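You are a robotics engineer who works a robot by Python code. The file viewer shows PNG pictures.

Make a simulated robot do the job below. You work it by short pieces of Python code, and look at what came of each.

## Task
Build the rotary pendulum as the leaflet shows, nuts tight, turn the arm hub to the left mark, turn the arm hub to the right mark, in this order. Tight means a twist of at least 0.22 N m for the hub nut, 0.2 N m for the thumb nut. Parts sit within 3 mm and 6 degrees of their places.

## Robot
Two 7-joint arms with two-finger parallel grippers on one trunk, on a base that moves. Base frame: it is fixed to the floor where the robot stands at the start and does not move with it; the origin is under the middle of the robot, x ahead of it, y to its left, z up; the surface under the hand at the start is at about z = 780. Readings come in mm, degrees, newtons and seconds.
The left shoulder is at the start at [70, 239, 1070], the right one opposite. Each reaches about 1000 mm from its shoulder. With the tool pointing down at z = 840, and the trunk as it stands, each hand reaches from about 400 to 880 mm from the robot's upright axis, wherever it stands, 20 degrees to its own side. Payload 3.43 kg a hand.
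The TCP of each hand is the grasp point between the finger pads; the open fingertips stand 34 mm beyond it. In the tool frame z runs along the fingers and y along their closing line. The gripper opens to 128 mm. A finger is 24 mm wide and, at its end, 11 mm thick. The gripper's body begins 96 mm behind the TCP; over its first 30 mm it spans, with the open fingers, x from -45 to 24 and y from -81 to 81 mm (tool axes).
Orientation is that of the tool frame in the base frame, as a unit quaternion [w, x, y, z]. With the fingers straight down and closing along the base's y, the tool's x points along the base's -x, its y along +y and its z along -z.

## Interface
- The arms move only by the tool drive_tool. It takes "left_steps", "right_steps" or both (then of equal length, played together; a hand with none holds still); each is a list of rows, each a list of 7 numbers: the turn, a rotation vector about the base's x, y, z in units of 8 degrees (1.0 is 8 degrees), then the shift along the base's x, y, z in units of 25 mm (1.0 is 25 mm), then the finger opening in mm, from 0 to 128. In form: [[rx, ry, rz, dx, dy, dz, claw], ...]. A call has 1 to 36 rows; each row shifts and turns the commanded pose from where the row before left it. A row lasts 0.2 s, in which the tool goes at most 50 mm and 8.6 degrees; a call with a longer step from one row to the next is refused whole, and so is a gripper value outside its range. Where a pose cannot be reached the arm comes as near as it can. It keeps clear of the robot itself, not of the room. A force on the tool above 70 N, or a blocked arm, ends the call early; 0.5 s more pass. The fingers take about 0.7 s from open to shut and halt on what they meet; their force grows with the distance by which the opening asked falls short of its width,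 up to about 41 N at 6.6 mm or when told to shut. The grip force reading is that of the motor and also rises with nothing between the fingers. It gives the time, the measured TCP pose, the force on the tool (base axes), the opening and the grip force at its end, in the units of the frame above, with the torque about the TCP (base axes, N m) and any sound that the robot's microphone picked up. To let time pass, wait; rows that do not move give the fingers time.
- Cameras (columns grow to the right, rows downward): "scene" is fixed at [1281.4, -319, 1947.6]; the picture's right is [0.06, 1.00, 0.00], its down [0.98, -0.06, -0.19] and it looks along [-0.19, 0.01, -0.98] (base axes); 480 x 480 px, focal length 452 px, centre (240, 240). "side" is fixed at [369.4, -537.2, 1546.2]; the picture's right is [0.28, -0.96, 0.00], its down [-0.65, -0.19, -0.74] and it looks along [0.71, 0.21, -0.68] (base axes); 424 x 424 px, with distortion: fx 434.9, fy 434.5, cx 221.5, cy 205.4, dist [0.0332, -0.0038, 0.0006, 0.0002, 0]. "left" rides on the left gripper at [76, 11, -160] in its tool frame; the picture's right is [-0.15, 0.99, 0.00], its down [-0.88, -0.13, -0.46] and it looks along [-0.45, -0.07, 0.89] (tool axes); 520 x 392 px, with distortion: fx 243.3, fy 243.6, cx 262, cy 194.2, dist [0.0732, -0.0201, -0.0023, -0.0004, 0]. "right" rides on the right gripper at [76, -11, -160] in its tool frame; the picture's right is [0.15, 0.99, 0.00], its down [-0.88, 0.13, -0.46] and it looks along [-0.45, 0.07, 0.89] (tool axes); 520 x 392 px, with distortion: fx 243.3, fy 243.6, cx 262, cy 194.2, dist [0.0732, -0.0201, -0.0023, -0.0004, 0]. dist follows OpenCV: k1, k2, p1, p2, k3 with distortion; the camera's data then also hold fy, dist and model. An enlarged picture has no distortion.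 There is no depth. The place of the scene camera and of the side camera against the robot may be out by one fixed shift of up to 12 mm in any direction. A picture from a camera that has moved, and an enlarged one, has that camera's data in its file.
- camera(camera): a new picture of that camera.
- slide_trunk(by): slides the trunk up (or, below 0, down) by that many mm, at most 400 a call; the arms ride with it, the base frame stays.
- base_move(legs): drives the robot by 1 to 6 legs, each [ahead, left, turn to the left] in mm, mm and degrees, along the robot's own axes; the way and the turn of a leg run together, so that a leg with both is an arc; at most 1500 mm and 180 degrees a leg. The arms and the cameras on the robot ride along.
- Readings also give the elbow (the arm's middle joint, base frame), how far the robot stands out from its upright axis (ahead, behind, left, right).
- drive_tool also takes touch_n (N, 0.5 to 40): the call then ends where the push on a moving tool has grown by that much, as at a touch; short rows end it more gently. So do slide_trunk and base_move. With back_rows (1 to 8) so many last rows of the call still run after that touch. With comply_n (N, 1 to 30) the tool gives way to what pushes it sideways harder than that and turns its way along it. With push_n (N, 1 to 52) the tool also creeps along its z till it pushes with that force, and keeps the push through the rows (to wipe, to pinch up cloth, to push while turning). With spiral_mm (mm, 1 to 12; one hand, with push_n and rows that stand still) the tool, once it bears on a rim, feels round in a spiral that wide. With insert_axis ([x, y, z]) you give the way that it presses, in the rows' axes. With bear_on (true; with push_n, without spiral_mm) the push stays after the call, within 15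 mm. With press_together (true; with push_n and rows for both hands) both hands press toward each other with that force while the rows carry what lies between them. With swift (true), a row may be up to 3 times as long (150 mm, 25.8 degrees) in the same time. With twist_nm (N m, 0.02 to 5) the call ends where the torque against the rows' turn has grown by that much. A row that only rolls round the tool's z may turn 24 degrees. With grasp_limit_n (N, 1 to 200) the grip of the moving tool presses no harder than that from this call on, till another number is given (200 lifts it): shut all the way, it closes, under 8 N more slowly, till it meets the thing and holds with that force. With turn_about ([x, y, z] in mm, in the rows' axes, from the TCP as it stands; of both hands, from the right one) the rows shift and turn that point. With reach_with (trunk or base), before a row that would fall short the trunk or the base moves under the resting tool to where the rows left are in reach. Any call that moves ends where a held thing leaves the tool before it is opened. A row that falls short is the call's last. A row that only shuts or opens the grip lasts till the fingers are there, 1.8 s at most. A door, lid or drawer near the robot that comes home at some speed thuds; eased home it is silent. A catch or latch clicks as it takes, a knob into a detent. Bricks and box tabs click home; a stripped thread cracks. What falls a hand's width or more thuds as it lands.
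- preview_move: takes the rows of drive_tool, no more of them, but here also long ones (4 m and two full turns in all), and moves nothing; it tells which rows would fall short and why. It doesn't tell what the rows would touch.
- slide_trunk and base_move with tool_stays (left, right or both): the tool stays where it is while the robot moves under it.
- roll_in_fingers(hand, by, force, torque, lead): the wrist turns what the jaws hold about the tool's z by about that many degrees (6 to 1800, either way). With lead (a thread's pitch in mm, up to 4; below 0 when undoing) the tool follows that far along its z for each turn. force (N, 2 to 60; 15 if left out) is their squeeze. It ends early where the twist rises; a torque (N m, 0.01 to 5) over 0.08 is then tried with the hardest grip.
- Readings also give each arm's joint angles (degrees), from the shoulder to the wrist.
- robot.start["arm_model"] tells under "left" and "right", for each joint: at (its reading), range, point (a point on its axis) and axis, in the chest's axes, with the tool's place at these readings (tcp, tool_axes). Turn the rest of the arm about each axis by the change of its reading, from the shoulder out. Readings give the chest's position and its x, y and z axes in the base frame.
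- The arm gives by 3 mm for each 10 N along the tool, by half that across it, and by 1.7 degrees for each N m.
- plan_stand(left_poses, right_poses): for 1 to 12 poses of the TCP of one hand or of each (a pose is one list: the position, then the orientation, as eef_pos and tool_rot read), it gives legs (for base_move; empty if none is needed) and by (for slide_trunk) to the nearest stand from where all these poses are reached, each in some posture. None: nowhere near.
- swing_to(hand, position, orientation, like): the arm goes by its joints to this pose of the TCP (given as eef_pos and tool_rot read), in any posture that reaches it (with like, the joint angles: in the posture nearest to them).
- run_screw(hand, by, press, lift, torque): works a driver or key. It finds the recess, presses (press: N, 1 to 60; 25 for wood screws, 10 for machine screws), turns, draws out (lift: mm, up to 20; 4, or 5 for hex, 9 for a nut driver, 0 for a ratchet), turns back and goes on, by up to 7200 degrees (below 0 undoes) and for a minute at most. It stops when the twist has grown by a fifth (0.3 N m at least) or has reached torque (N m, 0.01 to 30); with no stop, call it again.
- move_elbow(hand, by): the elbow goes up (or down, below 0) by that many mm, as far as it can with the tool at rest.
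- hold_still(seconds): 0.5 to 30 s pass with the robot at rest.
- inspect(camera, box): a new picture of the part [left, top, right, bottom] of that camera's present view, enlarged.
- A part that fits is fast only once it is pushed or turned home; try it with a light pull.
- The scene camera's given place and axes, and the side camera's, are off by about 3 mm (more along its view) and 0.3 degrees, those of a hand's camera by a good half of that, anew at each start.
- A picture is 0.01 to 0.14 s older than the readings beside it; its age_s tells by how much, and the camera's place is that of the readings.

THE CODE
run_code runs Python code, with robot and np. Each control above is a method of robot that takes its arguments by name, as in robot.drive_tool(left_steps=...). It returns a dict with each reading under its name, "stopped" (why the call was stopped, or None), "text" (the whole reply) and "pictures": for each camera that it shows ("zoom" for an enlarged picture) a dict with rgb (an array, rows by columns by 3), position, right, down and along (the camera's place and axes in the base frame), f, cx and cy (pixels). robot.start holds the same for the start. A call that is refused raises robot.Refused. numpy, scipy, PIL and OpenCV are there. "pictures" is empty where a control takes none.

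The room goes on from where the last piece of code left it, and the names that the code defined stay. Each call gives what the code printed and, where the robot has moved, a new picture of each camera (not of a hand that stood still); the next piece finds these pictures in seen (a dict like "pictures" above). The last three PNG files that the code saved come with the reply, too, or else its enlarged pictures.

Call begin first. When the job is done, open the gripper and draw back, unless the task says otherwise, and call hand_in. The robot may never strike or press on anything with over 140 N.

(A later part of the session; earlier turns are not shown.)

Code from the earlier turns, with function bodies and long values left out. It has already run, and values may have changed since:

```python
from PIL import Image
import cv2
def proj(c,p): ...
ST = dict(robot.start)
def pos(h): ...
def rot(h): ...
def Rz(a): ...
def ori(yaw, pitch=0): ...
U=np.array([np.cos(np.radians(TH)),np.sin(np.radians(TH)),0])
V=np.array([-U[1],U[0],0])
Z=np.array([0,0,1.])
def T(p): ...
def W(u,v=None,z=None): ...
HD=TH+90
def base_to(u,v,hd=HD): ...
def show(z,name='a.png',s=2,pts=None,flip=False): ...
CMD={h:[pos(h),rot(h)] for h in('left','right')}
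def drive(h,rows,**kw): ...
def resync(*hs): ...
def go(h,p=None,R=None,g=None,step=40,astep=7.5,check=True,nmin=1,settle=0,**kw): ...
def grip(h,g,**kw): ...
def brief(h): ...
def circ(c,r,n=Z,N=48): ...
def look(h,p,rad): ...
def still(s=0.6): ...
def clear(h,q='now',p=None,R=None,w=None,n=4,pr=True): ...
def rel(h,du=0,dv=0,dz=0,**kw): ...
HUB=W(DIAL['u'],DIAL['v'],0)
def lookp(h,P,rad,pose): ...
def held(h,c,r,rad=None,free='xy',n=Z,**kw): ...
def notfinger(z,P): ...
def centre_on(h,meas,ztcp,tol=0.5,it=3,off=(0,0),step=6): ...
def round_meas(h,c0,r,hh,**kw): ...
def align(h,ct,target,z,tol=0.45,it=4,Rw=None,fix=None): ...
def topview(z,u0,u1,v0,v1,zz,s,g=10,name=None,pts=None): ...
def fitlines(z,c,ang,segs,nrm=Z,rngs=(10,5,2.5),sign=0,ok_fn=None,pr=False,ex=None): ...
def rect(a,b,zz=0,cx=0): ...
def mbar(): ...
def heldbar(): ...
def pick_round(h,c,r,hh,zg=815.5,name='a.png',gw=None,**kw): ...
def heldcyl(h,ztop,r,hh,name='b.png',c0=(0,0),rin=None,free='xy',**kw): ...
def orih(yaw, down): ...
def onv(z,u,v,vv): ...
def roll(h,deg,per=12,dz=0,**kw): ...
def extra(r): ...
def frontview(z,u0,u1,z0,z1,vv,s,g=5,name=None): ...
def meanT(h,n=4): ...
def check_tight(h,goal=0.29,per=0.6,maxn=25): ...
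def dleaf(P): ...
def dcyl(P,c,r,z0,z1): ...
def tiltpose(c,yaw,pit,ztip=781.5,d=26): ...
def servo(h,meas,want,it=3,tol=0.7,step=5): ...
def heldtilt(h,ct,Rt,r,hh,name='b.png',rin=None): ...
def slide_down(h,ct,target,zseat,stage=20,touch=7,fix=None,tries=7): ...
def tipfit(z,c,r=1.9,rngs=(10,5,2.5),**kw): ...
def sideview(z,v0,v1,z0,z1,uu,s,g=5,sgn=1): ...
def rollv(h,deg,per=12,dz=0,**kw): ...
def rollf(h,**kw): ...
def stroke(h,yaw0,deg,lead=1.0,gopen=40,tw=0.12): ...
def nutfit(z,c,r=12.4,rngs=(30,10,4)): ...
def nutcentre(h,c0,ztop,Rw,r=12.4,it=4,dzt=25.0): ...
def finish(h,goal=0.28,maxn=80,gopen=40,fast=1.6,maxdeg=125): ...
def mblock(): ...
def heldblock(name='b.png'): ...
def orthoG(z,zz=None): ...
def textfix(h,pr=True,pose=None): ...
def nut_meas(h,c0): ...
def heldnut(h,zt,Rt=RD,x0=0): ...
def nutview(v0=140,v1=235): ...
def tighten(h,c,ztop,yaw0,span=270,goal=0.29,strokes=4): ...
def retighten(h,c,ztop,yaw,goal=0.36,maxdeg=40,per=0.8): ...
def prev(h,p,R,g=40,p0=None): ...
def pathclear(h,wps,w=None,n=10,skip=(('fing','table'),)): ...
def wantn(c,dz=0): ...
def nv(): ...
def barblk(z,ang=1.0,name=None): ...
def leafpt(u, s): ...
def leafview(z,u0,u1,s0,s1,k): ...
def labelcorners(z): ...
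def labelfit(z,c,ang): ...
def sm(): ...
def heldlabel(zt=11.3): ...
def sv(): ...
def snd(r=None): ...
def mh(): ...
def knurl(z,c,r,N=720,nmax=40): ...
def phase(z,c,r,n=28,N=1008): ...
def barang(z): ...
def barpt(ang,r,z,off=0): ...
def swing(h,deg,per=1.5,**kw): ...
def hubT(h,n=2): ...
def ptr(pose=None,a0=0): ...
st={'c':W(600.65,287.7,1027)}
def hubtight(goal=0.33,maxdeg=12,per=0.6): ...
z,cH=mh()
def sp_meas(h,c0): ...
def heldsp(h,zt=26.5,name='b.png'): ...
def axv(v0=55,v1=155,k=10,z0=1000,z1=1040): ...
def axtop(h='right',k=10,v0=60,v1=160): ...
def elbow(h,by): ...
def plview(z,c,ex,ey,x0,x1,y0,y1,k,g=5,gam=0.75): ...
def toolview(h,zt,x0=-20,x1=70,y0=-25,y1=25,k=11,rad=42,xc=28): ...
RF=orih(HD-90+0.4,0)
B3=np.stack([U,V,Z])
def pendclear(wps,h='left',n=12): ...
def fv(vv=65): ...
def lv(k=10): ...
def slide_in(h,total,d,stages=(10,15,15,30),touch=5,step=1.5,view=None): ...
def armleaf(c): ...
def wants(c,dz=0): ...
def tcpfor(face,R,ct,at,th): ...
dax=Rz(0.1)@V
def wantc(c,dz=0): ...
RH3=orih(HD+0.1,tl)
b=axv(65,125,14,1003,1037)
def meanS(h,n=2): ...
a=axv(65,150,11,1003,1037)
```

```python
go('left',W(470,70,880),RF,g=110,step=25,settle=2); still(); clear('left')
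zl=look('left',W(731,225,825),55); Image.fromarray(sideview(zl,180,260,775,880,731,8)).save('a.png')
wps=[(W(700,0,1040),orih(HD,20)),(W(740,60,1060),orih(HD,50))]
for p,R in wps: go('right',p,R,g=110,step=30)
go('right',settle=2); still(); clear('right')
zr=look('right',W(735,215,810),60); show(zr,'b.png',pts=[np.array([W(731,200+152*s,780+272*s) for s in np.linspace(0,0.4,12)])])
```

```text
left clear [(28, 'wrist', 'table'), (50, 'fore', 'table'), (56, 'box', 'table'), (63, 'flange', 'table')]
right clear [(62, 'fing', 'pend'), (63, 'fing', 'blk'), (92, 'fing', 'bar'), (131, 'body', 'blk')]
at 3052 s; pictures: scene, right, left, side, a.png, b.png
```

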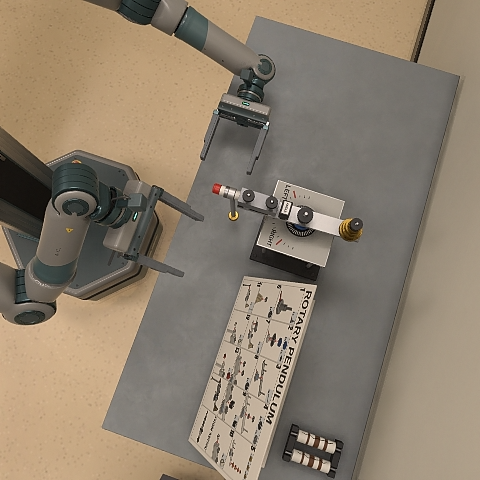

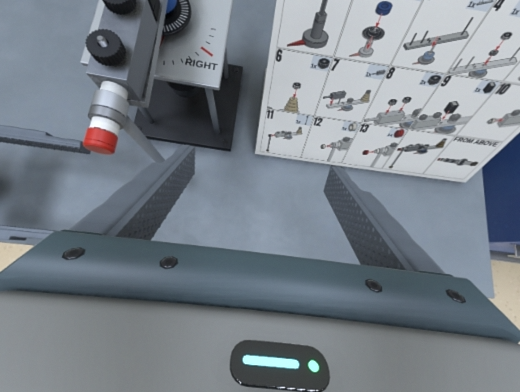

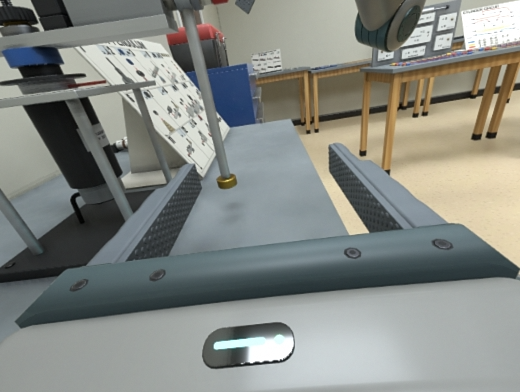

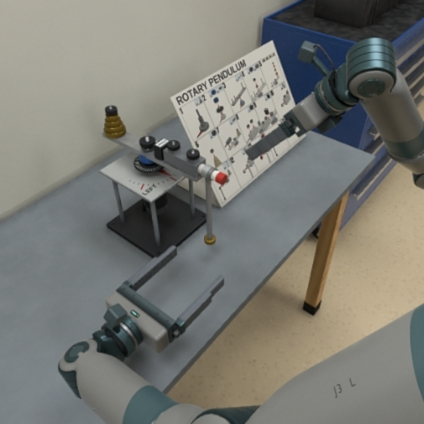

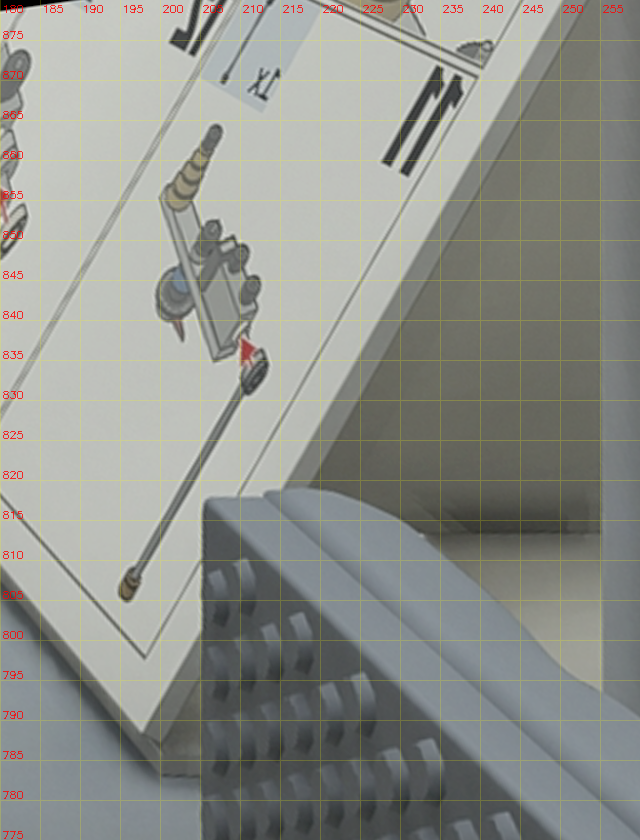

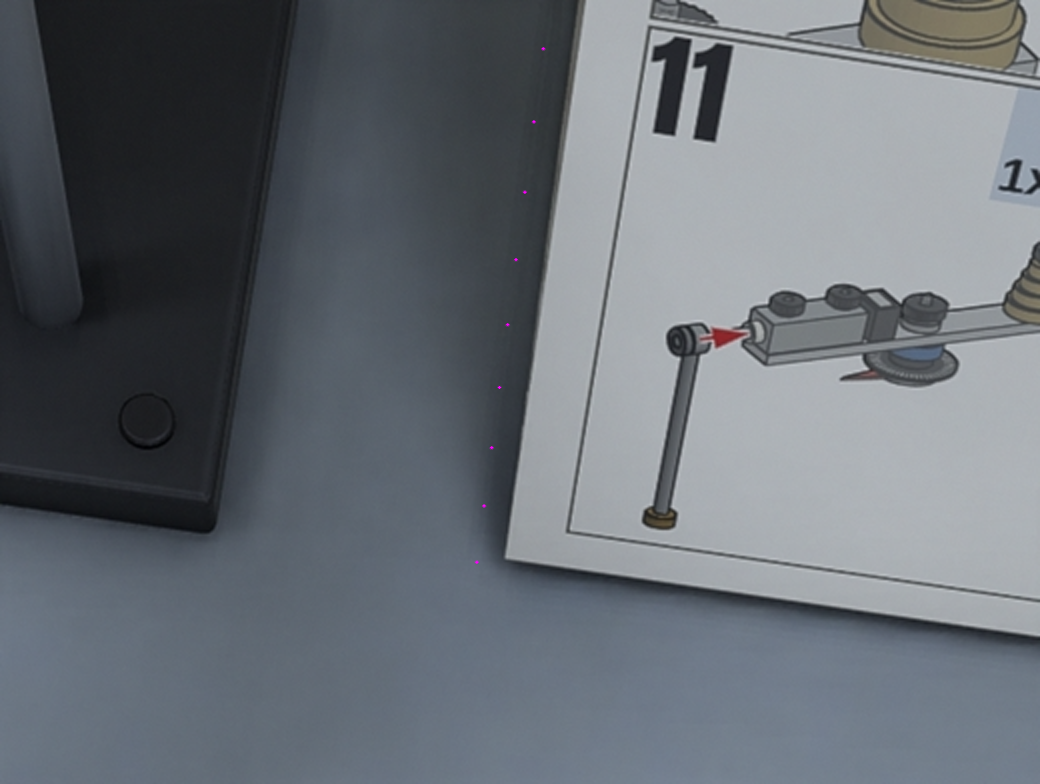

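```python
go('left',W(400,40,1080),orih(HD-90,45),step=30); go('left',W(380,40,1130),ori(HD+60),step=30); go('left',W(360,20,1140),ori(HD-60),g=100,step=30); print(ST['left_joint angles'])
for p,R in [(W(760,70,1130),orih(HD,80)),(W(740,60,1150),ori(HD+100))]: go('right',p,R,g=40,step=30)
base_to(660,-330); resync(); brief('right'); brief('left')
go('left',W(430,200,1085),ori(HD-90,40),step=25,settle=2); clear('left')
go('right',W(604,163,1125),ori(HD+100),step=20); go('right',W(604,163,1100),None,step=10,settle=2); still(); clear('right')
m=nut_meas('right',W(604,163,1047.0))
z,cA=centre_on('right',m,1088,it=1,tol=0.8)
z,cA=centre_on('right',m,1072.5,tol=0.5,it=2,step=4)
ok,cA=retighten('right',cA,1047.0,100,goal=0.35,maxdeg=30,per=0.8); print(ok)
still(); resync('right'); rel('right',dz=26,step=8)
go('right',W(602.5,212.7,1098),ori(HD+10),step=10,settle=2); still()
m=nut_meas('right',W(602.5,212.7,1047.0))
z,cB=centre_on('right',m,1088,it=1,tol=0.8); show(z,'a.png',pts=[circ(cB,12.4)])
```

```text
[76.3, 58.0, -70.1, 119.2, 87.5, -100.6, -0.5]
base [ 661.41  -336.807    0.   ] 67.9 None
right t=3070 T [ 720.1  221.9 1150.4] cmd [ 720.1  221.9 1150.4] z [ 0.003  0.003 -1.   ] yaw 100.3 F [-0.4  0.1 -0.2] Tq [0.02 0.03 0.03] w 39.9 gf 0.1 j [83.9, 24.2, -79.1, 106.9, 86.7, -99.7, -18.3]
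left t=3070 T [ 340.1  181.  1138.5] cmd [ 340.1  181.  1138.5] z [-0.002 -0.001 -1.   ] yaw -60.1 F [ 1.  -0.1  0.2] Tq [ 0.03  0.   -0.02] w 99.6 gf 0.0 j [76.1, 58.3, -70.7, 119.4, 87.0, -99.9, -0.6]
left clear [(135, 'fing', 'blk'), (141, 'fing', 'stand'), (143, 'fing', 'bar'), (147, 'fing', 'pend')]
right clear [(30, 'fing', 'blk'), (31, 'fing', 'bar'), (51, 'fing', 'pend'), (88, 'fing', 'shaft')]
  part in tool [-0.76  0.86 52.62] T [ 603.5  162.4 1047. ] tcp z 1099.6
  part in tool [ 0.03  0.41 40.12] T [ 603.9  162.5 1047. ] tcp z 1087.1
  part in tool [ 0.02  0.43 40.12] T [ 603.9  162.5 1047. ] tcp z 1087.1
  part in tool [-0.11 -0.68 25.37] T [ 603.3  162.9 1047. ] tcp z 1072.4
  part in tool [ 0.58 -0.41 24.92] T [ 604.   163.1 1047. ] tcp z 1071.9
  part in tool [-0.47 -0.17 25.72] T [ 603.2  162.9 1047. ] tcp z 1072.7
  part in tool [-0.36 -0.19 25.67] T [ 603.3  162.9 1047. ] tcp z 1072.7
0:0.01 1:0.29 2:0.32 2:0.26 3:0.28 4:0.25 5:0.28 6:0.27 6:0.21 7:0.24 8:0.20 9:0.20 10:0.28 10:0.17 11:0.31 12:0.33 13:0.40 
 held twist 0.352 F [-2.9  1.4 -0.1]
True
  part in tool [-0.95  1.41 51.68] T [ 601.5  214.  1047. ] tcp z 1098.7
  part in tool [-0.89 -0.48 39.76] T [ 601.9  214.2 1047. ] tcp z 1086.8
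at 3122 s; pictures: scene, right, left, side, a.png
```

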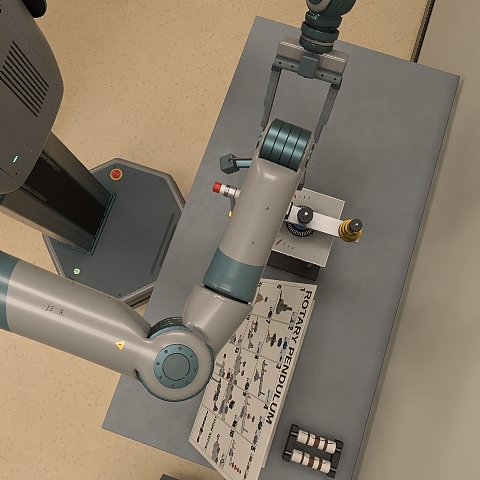

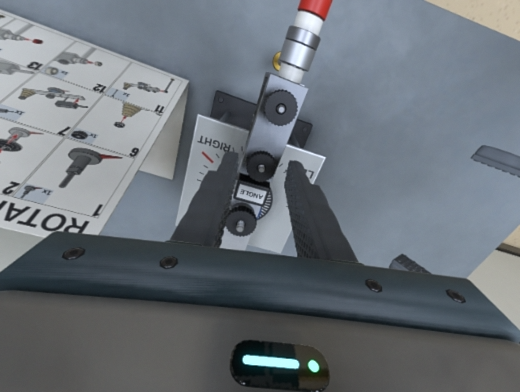

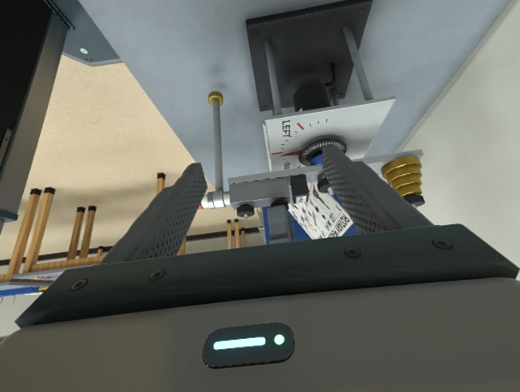

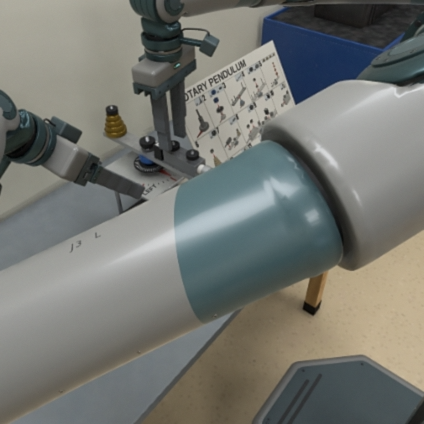

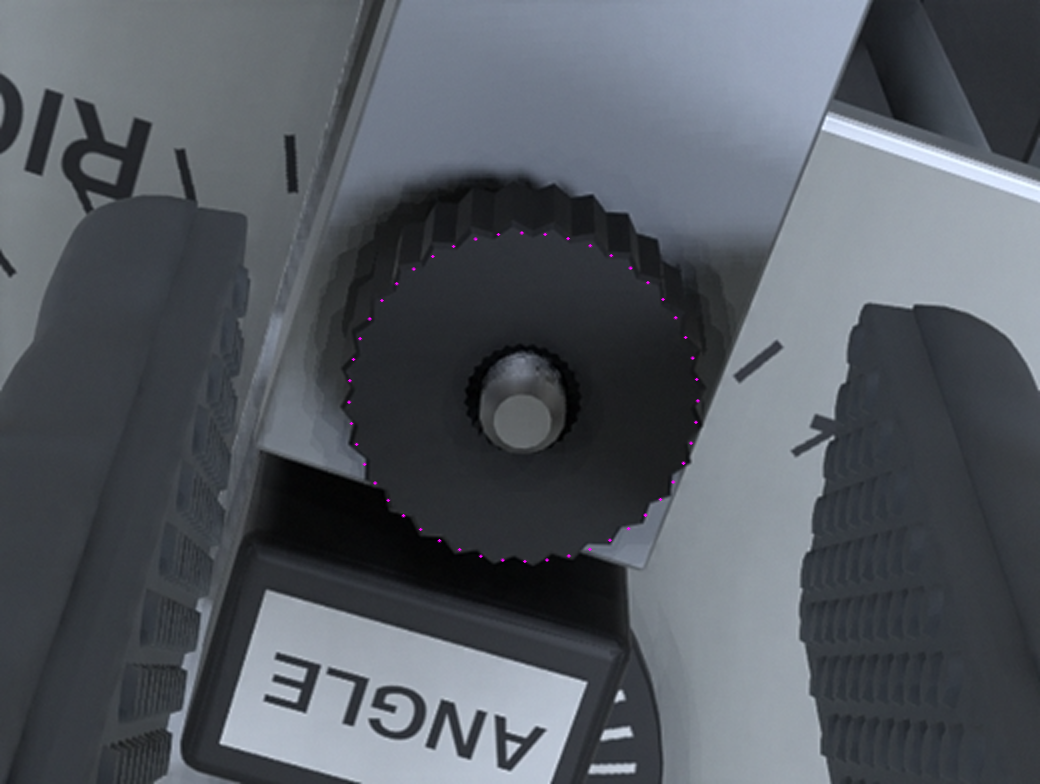

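```python
def labang(z):
    c0=barpt(1.5,43,1035.0); c,a,P=fitlines(z,c0,1.5,rect(13,7),rngs=(25,10,4),sign=-1); return a
def nutstate(c,r=12.4):
    ph=[];an=[]
    for i in range(2):
        z=look('right',c+14*V,34); cc=nutfit(z,c,r); an.append(labang(z))
        z=look('right',cc,22); cc=nutfit(z,cc,r); ph.append(phase(z,cc,r)[0])
    return np.round(ph,2),np.round(an,2)
print(nutstate(cB))
z,cB=centre_on('right',m,1072.5,tol=0.5,it=3,step=4)
grip('right',0); still(0.5); log=[]; tot=0
while tot<7:
    t,f,o=meanT('right',2); log.append('%.1f:%.2f'%(tot,t[2]))
    tot+=0.7; p,R=CMD['right']; drive('right',[[0,0,-0.7/8,0,0,0,0]]); CMD['right']=[p,Rz(-0.7)@R]
t,f,o=meanT('right',2); log.append('%.1f:%.2f'%(tot,t[2])); print(' '.join(log),f.round(1)); grip('right',40); still(); resync('right')
go('right',CMD['right'][0]+15*Z,ori(HD+10),step=5,settle=2); still(); z,cB=m(); print(nutstate(cB)); show(z,'a.png',pts=[circ(cB,12.4)])
```

```text
(array([-0.2 , -0.07]), array([0.72, 0.71]))
  part in tool [-0.84 -0.47 39.76] T [ 601.9  214.1 1047. ] tcp z 1086.8
  part in tool [ 0.68  1.11 25.33] T [ 601.7  213.2 1047. ] tcp z 1072.3
  part in tool [-0.25 -0.39 25.78] T [ 601.2  213.8 1047. ] tcp z 1072.8
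0.0:-0.05 0.7:0.09 1.4:0.20 2.1:0.23 2.8:0.21 3.5:0.22 4.2:0.29 4.9:0.25 5.6:0.29 6.3:0.27 7.0:0.24 [-3.4 -2.2  0.5]
(array([-2.1 , -2.16]), array([-0.27, -0.25]))
at 3147 s; pictures: scene, side, a.png
```

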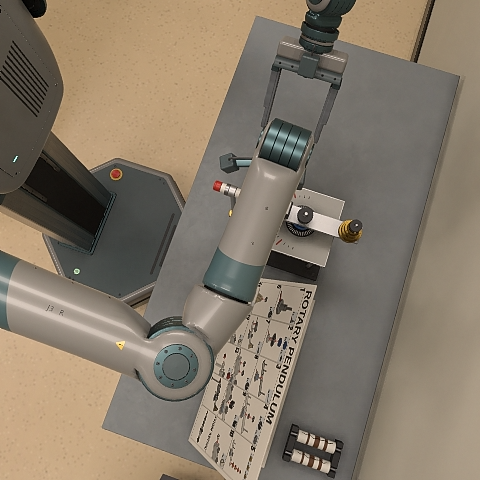

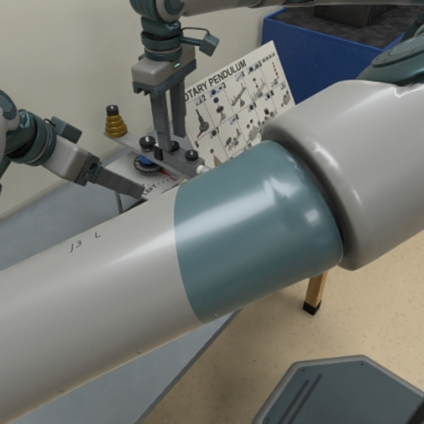

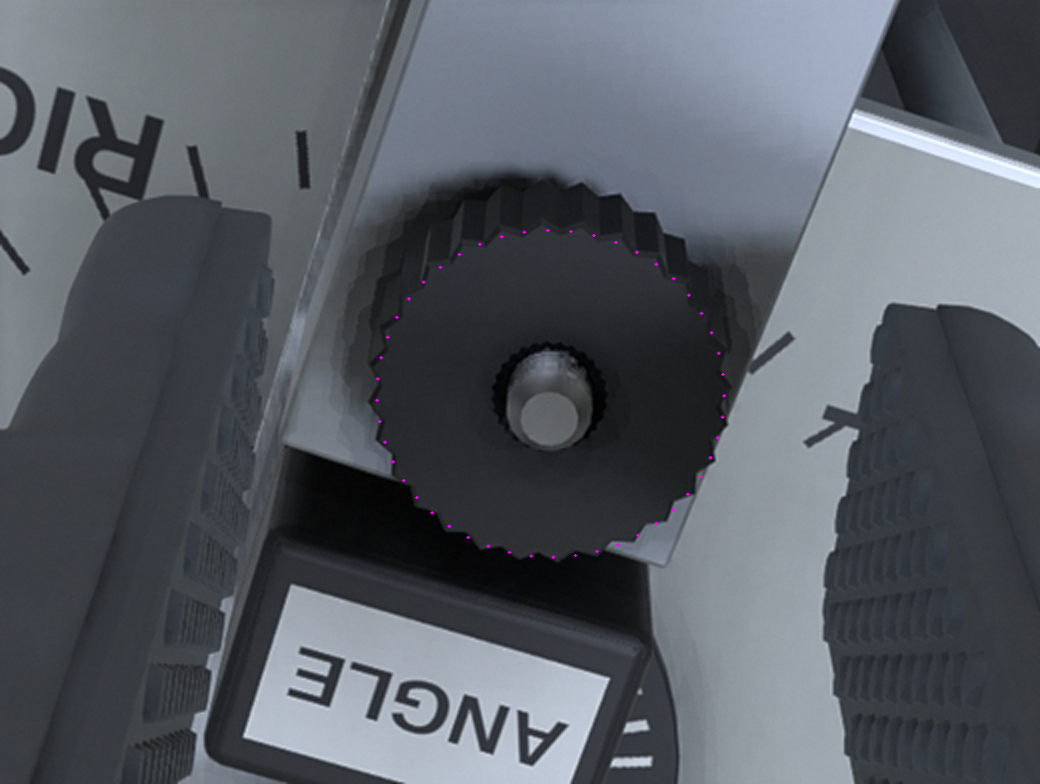

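```python
z,cB=centre_on('right',m,1072.5,tol=0.6,it=2,step=4)
ok,cB=retighten('right',cB,1047.0,10,goal=0.33,maxdeg=30,per=0.8); print(ok)
still(); resync('right'); rel('right',dz=30,step=8,settle=2); still()
p,R=textfix('right'); z=lookp('right',barpt(0,43,1035),30,(p,R)); ab=labang(z); print('bar',ab)
PLA=textfix('left')
def ptrang(h,a0,pose=None,name=None):
    """pointer angle from its top face (plane z=960.5)"""
    pose=pose or textfix(h,pr=False); z=lookp(h,barpt(a0,52,960),32,pose)
    f=Rz(a0)@(-V); im=plview(z,np.array([HUB[0],HUB[1],960.5]),np.cross(Z,f),f,-20,20,35,82,14,g=5)
    if name: Image.fromarray(im).save(name)
    return z,im
z,im=ptrang('left',0,PLA,'a.png')
```

```text
part in tool [-1.18 -0.19 40.77] T [ 599.8  213.3 1047. ] tcp z 1087.8
  part in tool [-0.08  0.42 26.11] T [ 600.2  213.7 1047. ] tcp z 1073.1
  part in tool [-1.04  0.97 27.15] T [ 600.4  214.  1047. ] tcp z 1074.1
  part in tool [ 0.49 -0.96 24.4 ] T [ 599.7  213.1 1047. ] tcp z 1071.4
  part in tool [ 0.32  0.42 24.08] T [ 600.5  213.6 1047. ] tcp z 1071.1
  part in tool [-0.28 -0.06 25.27] T [ 600.3  213.3 1047. ] tcp z 1072.3
off command [-0.353 -0.467 -0.654] [-0.033  0.197  1.259]
off command [-1.253  0.233 -0.654] [-0.051  0.04   1.301]
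off command [-1.653  0.633 -0.654] [-0.302 -0.001  1.182]
0:0.04 1:0.17 2:0.30 2:0.28 3:0.28 4:0.23 5:0.27 6:0.27 6:0.26 7:0.08 8:0.15 9:0.24 10:0.25 10:0.20 11:0.31 12:0.35 
 held twist 0.315 F [-4.4  0.6 -0.5]
True
textfix 113 u range 147.0 [ 0.31  0.34 -0.02  0.04  0.03 -0.04] rms 0.39
bar -1.4002997958222207
textfix 171 u range 125.0 [-0.22 -0.2  -0.04  0.04  0.03  0.06] rms 0.33
at 3186 s; pictures: scene, right, side, a.png
```

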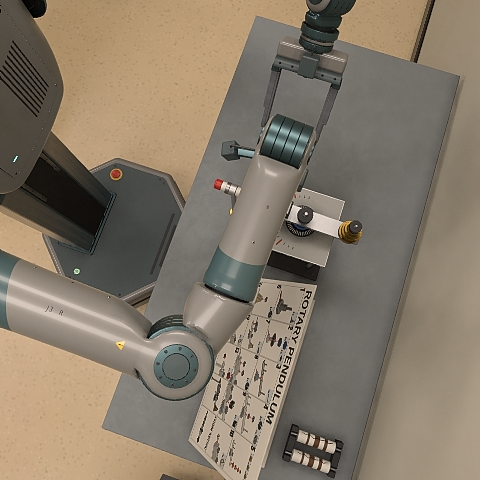

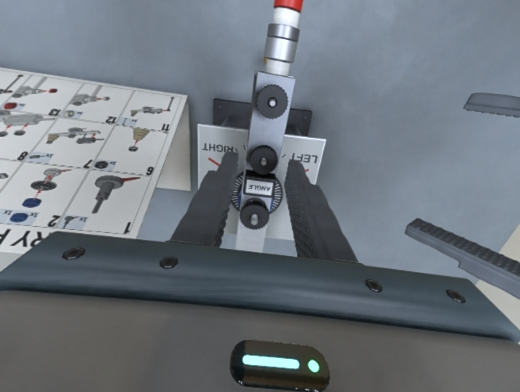

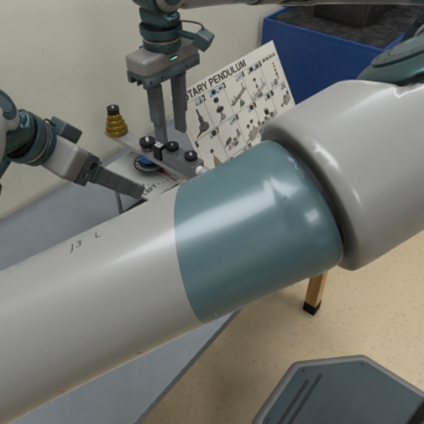

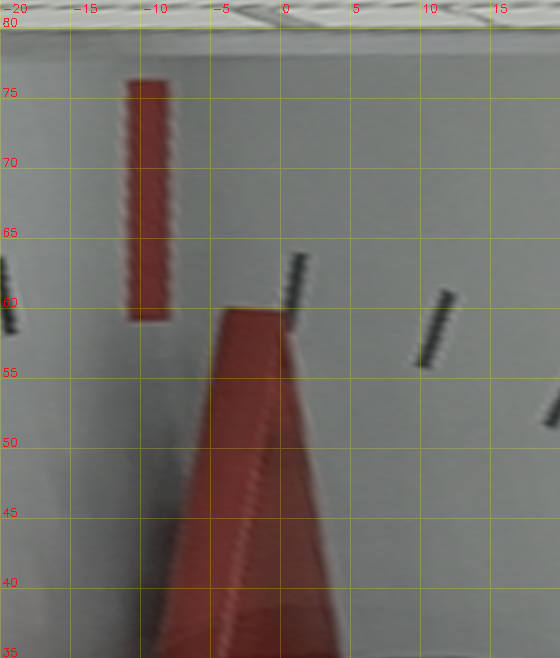

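```python
def straddle(ang):
    Rb=ori(HD+ang-1.5)
    go('right',barpt(ang,101,1100,-0.3),Rb,g=42,step=15,settle=2); still()
    align('right',np.array([0,0,25.]),barpt(ang,101,0,-0.3),1075,tol=0.8,it=1,Rw=Rb,fix=textfix)
    align('right',np.array([0,0,25.]),barpt(ang,101,0,-0.3),1050,tol=0.8,it=1,Rw=Rb,fix=textfix)
    grip('right',36)
def takeup(maxdeg=9):
    log=[]; hi=0; tot=0
    while tot<maxdeg:
        swing('right',0.8,per=0.8); tot+=0.8; tq,f=hubT('right',3); log.append('%.1f:%.2f'%(tot,tq))
        hi=hi+1 if tq<-0.34 else 0
        if hi>=2: break
    print('bar push',' '.join(log)); grip('right',46); still(); resync('right'); rel('right',dz=52,step=10)
def tohubnut(yaw):
    global cH
    go('right',W(600.65,287.7,1103),ori(HD+yaw),g=52,step=15,settle=2); still()
    st['c']=W(600.65,287.7,1027)
    z,cH=centre_on('right',mh,1070,it=1,tol=0.8)
    z,cH=centre_on('right',mh,1052,tol=0.5,it=3,step=4); print('phase',phase(z,cH,16.3)); return z
straddle(-1.2); takeup()
z=tohubnut(4); hubtight(); grip('right',52); still(); resync('right'); rel('right',dz=50,step=10,settle=2); still()
p,R=textfix('right'); ab=labang(lookp('right',barpt(2,43,1035),30,(p,R))); print('bar',ab)
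z,im=ptrang('left',0,PLA,'a.png')
```

```text
err [-0.69 -0.56] z 1099.2
  err [-0.51 -0.41] z 1075.3
  err [-0.51 -0.41] z 1075.3
  err [0.1  0.44] z 1050.5
bar push 0.8:0.03 1.6:-0.04 2.4:-0.11 3.2:-0.11 4.0:-0.06 4.8:-0.19 5.6:-0.23 6.4:-0.25 7.2:-0.44 8.0:-0.45
  part in tool [-1.14  0.33 76.13] T [ 600.5  288.1 1027. ] tcp z 1103.1
  part in tool [ 1.27 -0.27 40.86] T [ 600.6  287.1 1027. ] tcp z 1067.9
  part in tool [ 1.25 -0.26 40.86] T [ 600.6  287.1 1027. ] tcp z 1067.9
  part in tool [ 0.29  1.52 24.89] T [ 601.1  287.1 1027. ] tcp z 1051.9
  part in tool [-0.3  -0.55 24.81] T [ 599.6  288.8 1027. ] tcp z 1051.8
phase (np.float64(2.6597499921710375), np.float64(21.839001125404703))
0.0:0.02 0.6:0.10 1.2:0.15 1.8:0.09 2.4:0.35 3.0:0.40 [ 2.7 -0.6 -0.3]
textfix 225 u range 147.0 [-0.28 -0.16  0.13  0.01 -0.01 -0.06] rms 0.36
bar 3.220421025465592
at 3239 s; pictures: scene, right, side, a.png
```

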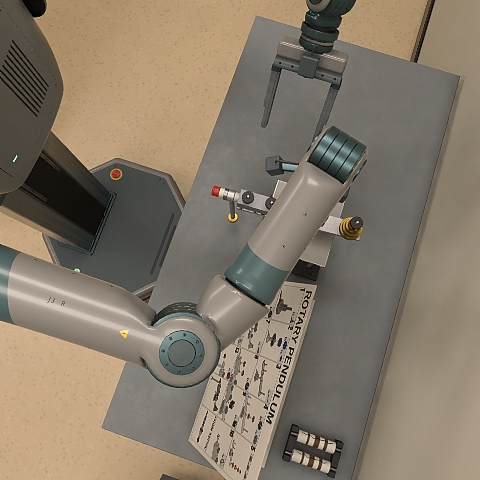

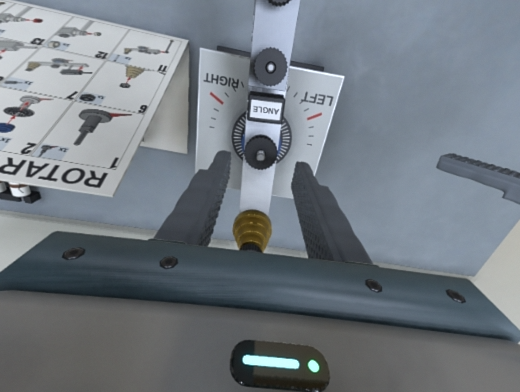

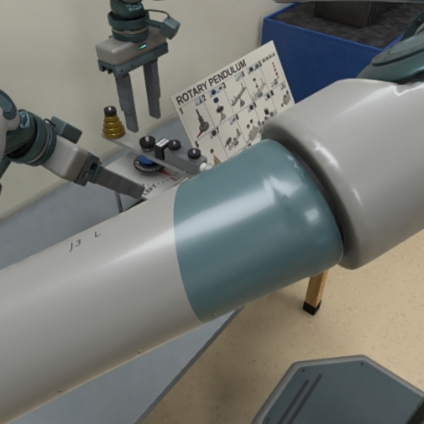

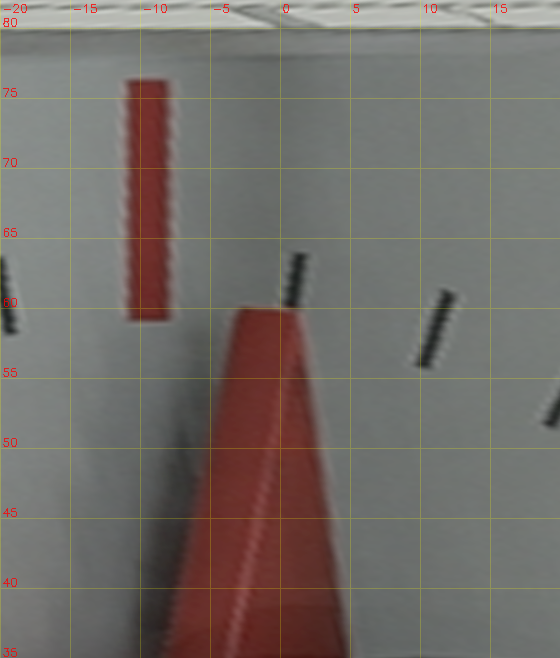

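```python
straddle(3.2); takeup(6)
z=tohubnut(6); hubtight(); grip('right',52); still(); resync('right')
z,cH=mh(); print('phase',phase(z,cH,16.3))
rel('right',dz=50,step=10,settle=2); still()
p,R=textfix('right'); ab=labang(lookp('right',barpt(4,43,1035),30,(p,R))); print('bar',ab)
z,im=ptrang('left',0,PLA,'a.png')
go('left',W(400,250,1065),ori(HD-90,62),g=128,step=25,settle=2); still(); clear('left')
z=look('left',W(603,250,1010),175); Image.fromarray(sideview(z,70,430,930,1085,603,3,g=20)).save('b.png')
z=look('left',W(603,288,1000),52); Image.fromarray(sideview(z,225,345,950,1045,601,8,g=10)).save('c.png')
```

```text
err [-0.79 -0.89] z 1100.8
  err [0.13 0.47] z 1075.0
  err [0.13 0.47] z 1075.0
  err [-0.26  0.22] z 1050.1
bar push 0.8:-0.05 1.6:-0.04 2.4:-0.16 3.2:-0.37 4.0:-0.43
  part in tool [ 1.37  0.09 74.72] T [ 600.9  286.8 1027. ] tcp z 1101.7
  part in tool [-0.42 -0.77 43.64] T [ 600.7  287.6 1027. ] tcp z 1070.6
  part in tool [-0.39 -0.78 43.64] T [ 600.7  287.6 1027. ] tcp z 1070.6
  part in tool [-0.57  0.94 26.31] T [ 599.6  288.8 1027. ] tcp z 1053.3
  part in tool [-0.1  -0.62 23.88] T [ 600.2  287.7 1027. ] tcp z 1050.9
phase (np.float64(2.4095252657520776), np.float64(22.38515008818271))
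0.0:-0.05 0.6:0.08 1.2:0.10 1.8:0.27 2.4:0.28 3.0:0.29 3.6:0.32 4.2:0.36 4.8:0.42 [-0.8 -2.1  2.8]
phase (np.float64(1.2648033920121715), np.float64(22.520365724546043))
textfix 228 u range 147.0 [-0.78 -0.6   0.2   0.01  0.01  0.  ] rms 0.27
bar 3.7688980145132045
left clear [(145, 'fing', 'stand'), (165, 'fing', 'blk'), (168, 'fing', 'wts'), (170, 'fing', 'bar')]
at 3288 s; pictures: scene, left, side, a.png, b.png, c.png
```

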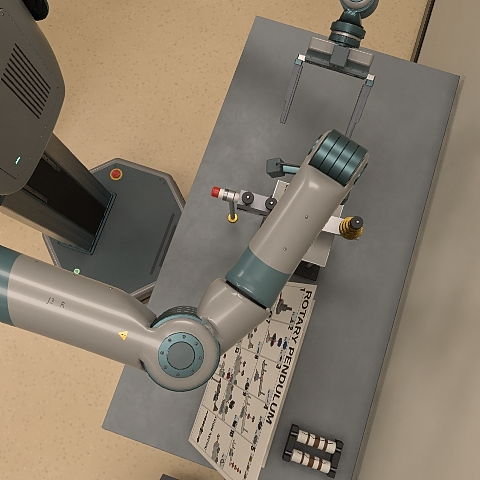

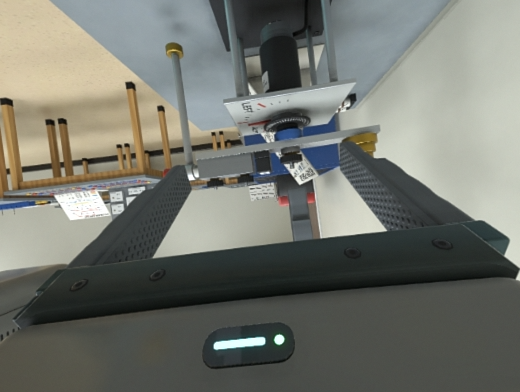

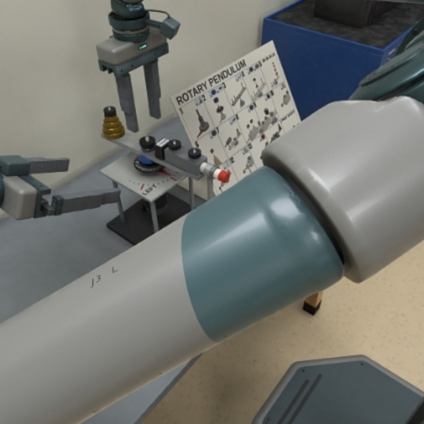

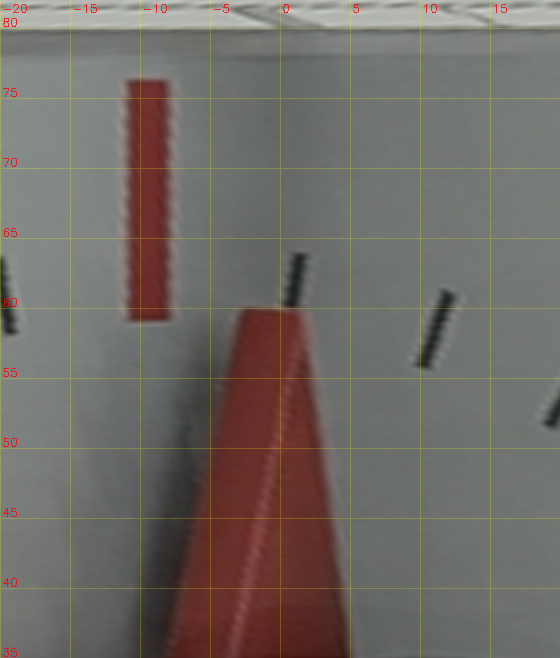

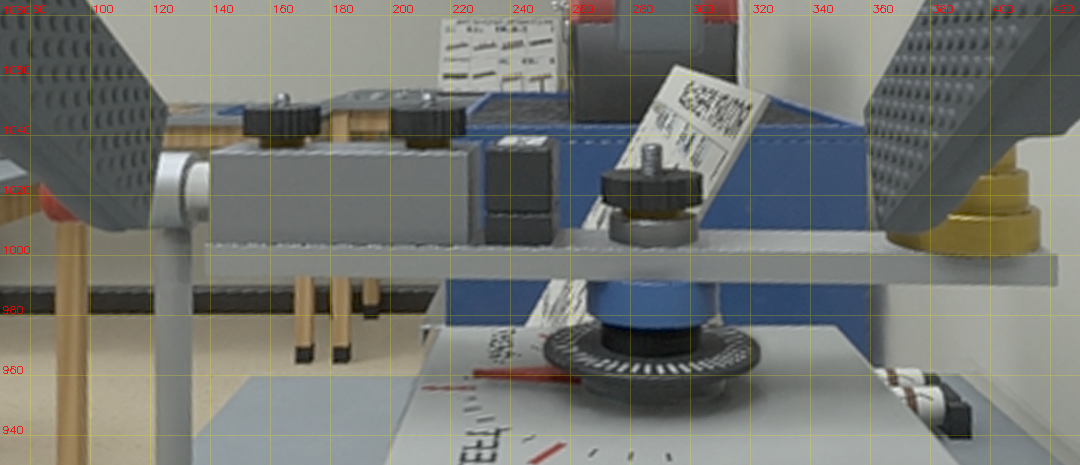

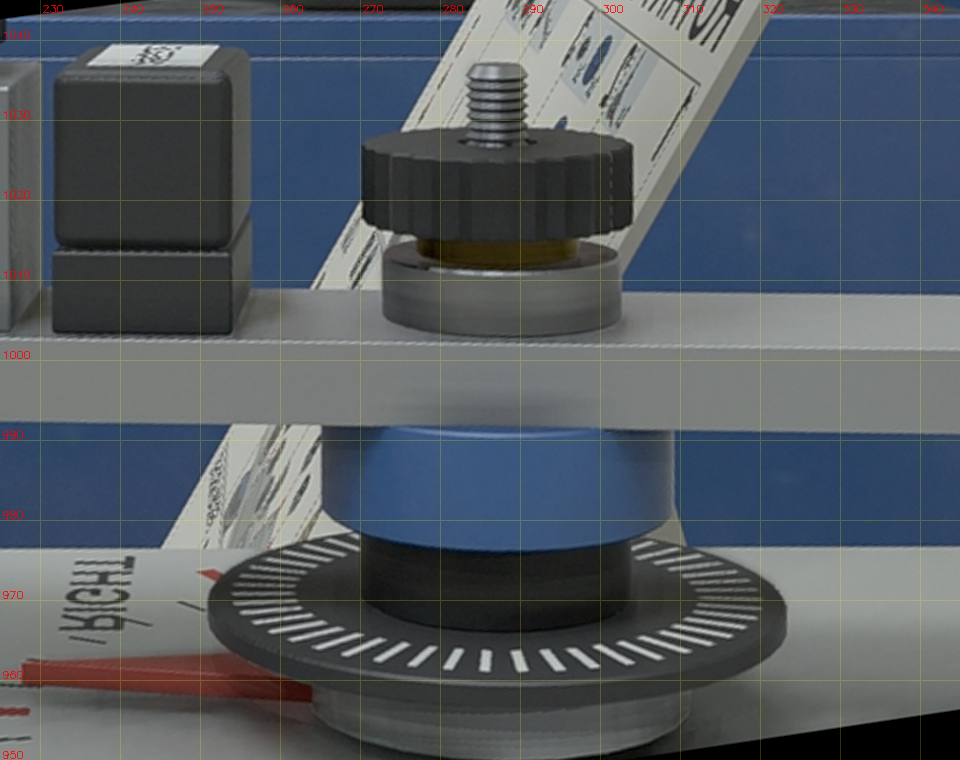

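```python
go('left',W(415,365,1085),ori(HD-110,38),g=100,step=25,settle=2); still(); clear('left'); print(ST['left_joint angles'])
PLA=textfix('left')
z,im=ptrang('left',-60,PLA); z0=lookp('left',W(575,255,960),60,PLA); show(z0,'a.png',flip=True)
go('right',W(600.65,287.7,1110),ori(HD+95),step=15); z=tohubnut(184); brief('right')
```

```text
left clear [(127, 'body', 'wall'), (129, 'fing', 'wts'), (139, 'wrist', 'wall'), (143, 'fing', 'bar')]
[70.4, 35.7, -63.7, 60.0, 107.0, -93.3, -87.9]
textfix 144 u range 128.0 [-0.56  1.04 -0.45  0.03  0.02  0.09] rms 0.36
  part in tool [ 1.79 -0.92 76.33] T [ 599.6  289.3 1027. ] tcp z 1103.3
  part in tool [ 0.33  0.01 42.82] T [ 600.7  288.  1027. ] tcp z 1069.8
  part in tool [ 0.34  0.03 42.82] T [ 600.8  288.  1027. ] tcp z 1069.8
  part in tool [-0.39  0.59 25.23] T [ 600.1  287.8 1027. ] tcp z 1052.2
phase (np.float64(1.6469249731745303), np.float64(17.400903501670502))
right t=3302 T [ 599.5  288.5 1052.7] cmd [ 599.9  289.  1052.2] z [ 0.008 -0.003 -1.   ] yaw -175.9 F [ 0.9 -0.2  0.8] Tq [ 0.01 -0.02 -0.01] w 52.1 gf 0.1 j [80.8, 6.4, -89.1, 80.3, 80.7, -88.6, -109.9]
at 3302 s; pictures: scene, right, left, side, a.png
```

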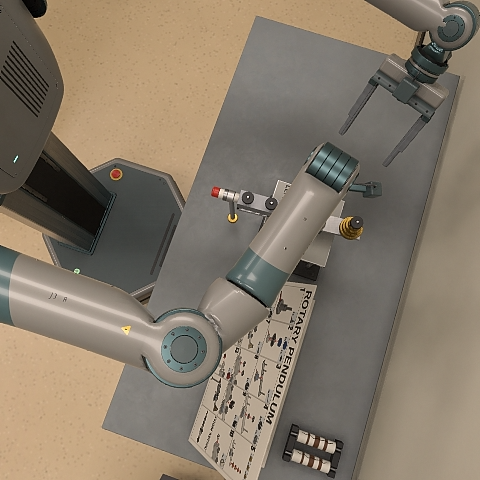

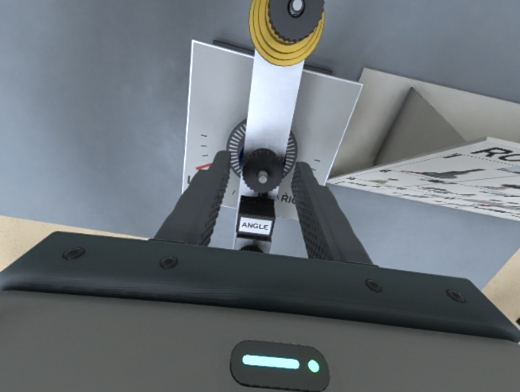

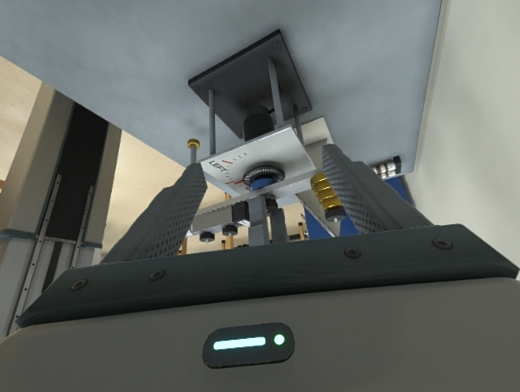

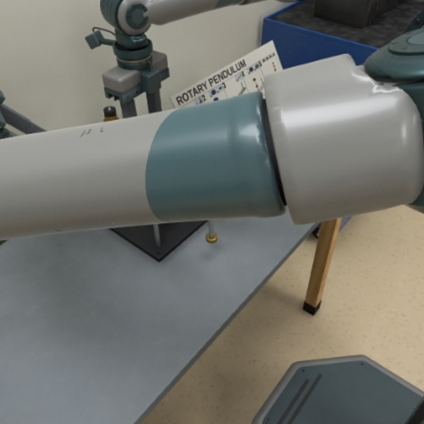

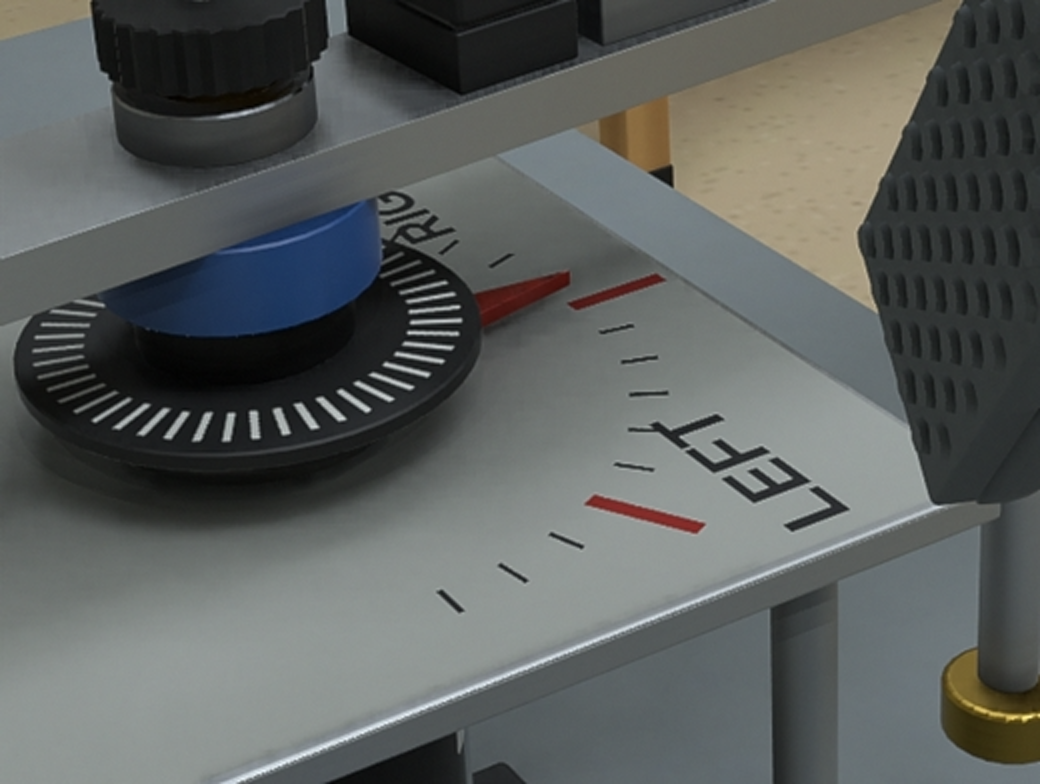

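```python
def ptrfit(h,pose,a0,span=14,name=None):
    z=lookp(h,barpt(a0,48,959),36,pose); rgb=z['rgb'].astype(np.float32)
    red=np.clip((rgb[...,0]-0.5*(rgb[...,1]+rgb[...,2]))/(rgb.sum(2)+10)/0.2,0,1)
    def poly(a):
        P=np.array([barpt(a,r,zz,s*(59.7-r)*0.172+s*0.15) for r in(41,56) for zz in(957.8,960.5) for s in(-1,1)])
        return cv2.convexHull((proj(z,P)*16-8).astype(np.int32))
    def sc(a):
        mk=np.zeros(red.shape,np.uint8); cv2.fillConvexPoly(mk,poly(a),1,8,4); return red[mk>0].mean() if mk.any() else 0
    A=np.arange(a0-span,a0+span+.01,0.25); S=np.array([sc(a) for a in A]); w=np.clip(S-0.7*S.max(),0,None); a=(A*w).sum()/w.sum()
    if name: show(z,name,pts=[np.array([barpt(a,r,960.5,s*(59.7-r)*0.172) for r in np.arange(38,60,1.5) for s in(-1,1)]),np.array([barpt(a,r,955) for r in np.arange(60,78,1.5)])],flip=True)
    return round(float(a),2),round(float(S.max()),2)
a,q=ptrfit('left',PLA,0); print('start',a,q)
grip('right',0); still(0.5)
for i in range(9):
    d=min(10,a+60.3)
    if d<0.6 or q<0.6: break
    r=rollv('right',d,per=0.8); s=snd(r); t,f,_=meanT('right',2)
    a,q=ptrfit('left',PLA,a-d*0.7,name='a.png'); print('turned %.1f pointer %.2f (%.2f) twist %.2f'%(d,a,q,t[2]),f.round(1),s)
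    yaw=np.degrees(np.arctan2(-rot('right')[0,1],rot('right')[1,1]))-HD; rel_=(yaw-180-a+180)%360-180
    if s or np.hypot(f[0],f[1])>9 or abs(rel_)>25: print('pause, hand vs pointer',rel_); break
brief('right')
```

```text
start 1.76 0.83
turned 10.0 pointer -4.73 (0.95) twist 0.42 [2.4 2.1 0.2] []
turned 10.0 pointer -14.48 (0.93) twist 0.42 [4.7 0.7 0.1] []
turned 10.0 pointer -23.53 (0.93) twist 0.41 [1.6 2.5 0.2] []
turned 10.0 pointer -33.91 (0.92) twist 0.43 [ 2.9 -0.7  0.8] []
turned 10.0 pointer -43.73 (0.92) twist 0.41 [ 3.  -1.2 -0.3] []
turned 10.0 pointer -53.37 (0.93) twist 0.43 [ 3.9 -0.9  0.4] []
turned 6.9 pointer -60.06 (0.93) twist 0.41 [ 3.2 -0.2  0.4] []
right t=3330 T [ 600.1  287.4 1051.8] cmd [ 600.   287.8 1052. ] z [ 0.002  0.001 -1.   ] yaw -242.1 F [ 2.8 -0.2  0. ] Tq [0.06 0.03 0.39] w 32.5 gf 40.9 j [78.5, 6.6, -85.2, 80.8, 77.9, -91.5, -44.2]
at 3330 s; pictures: scene, right, side, a.png
```

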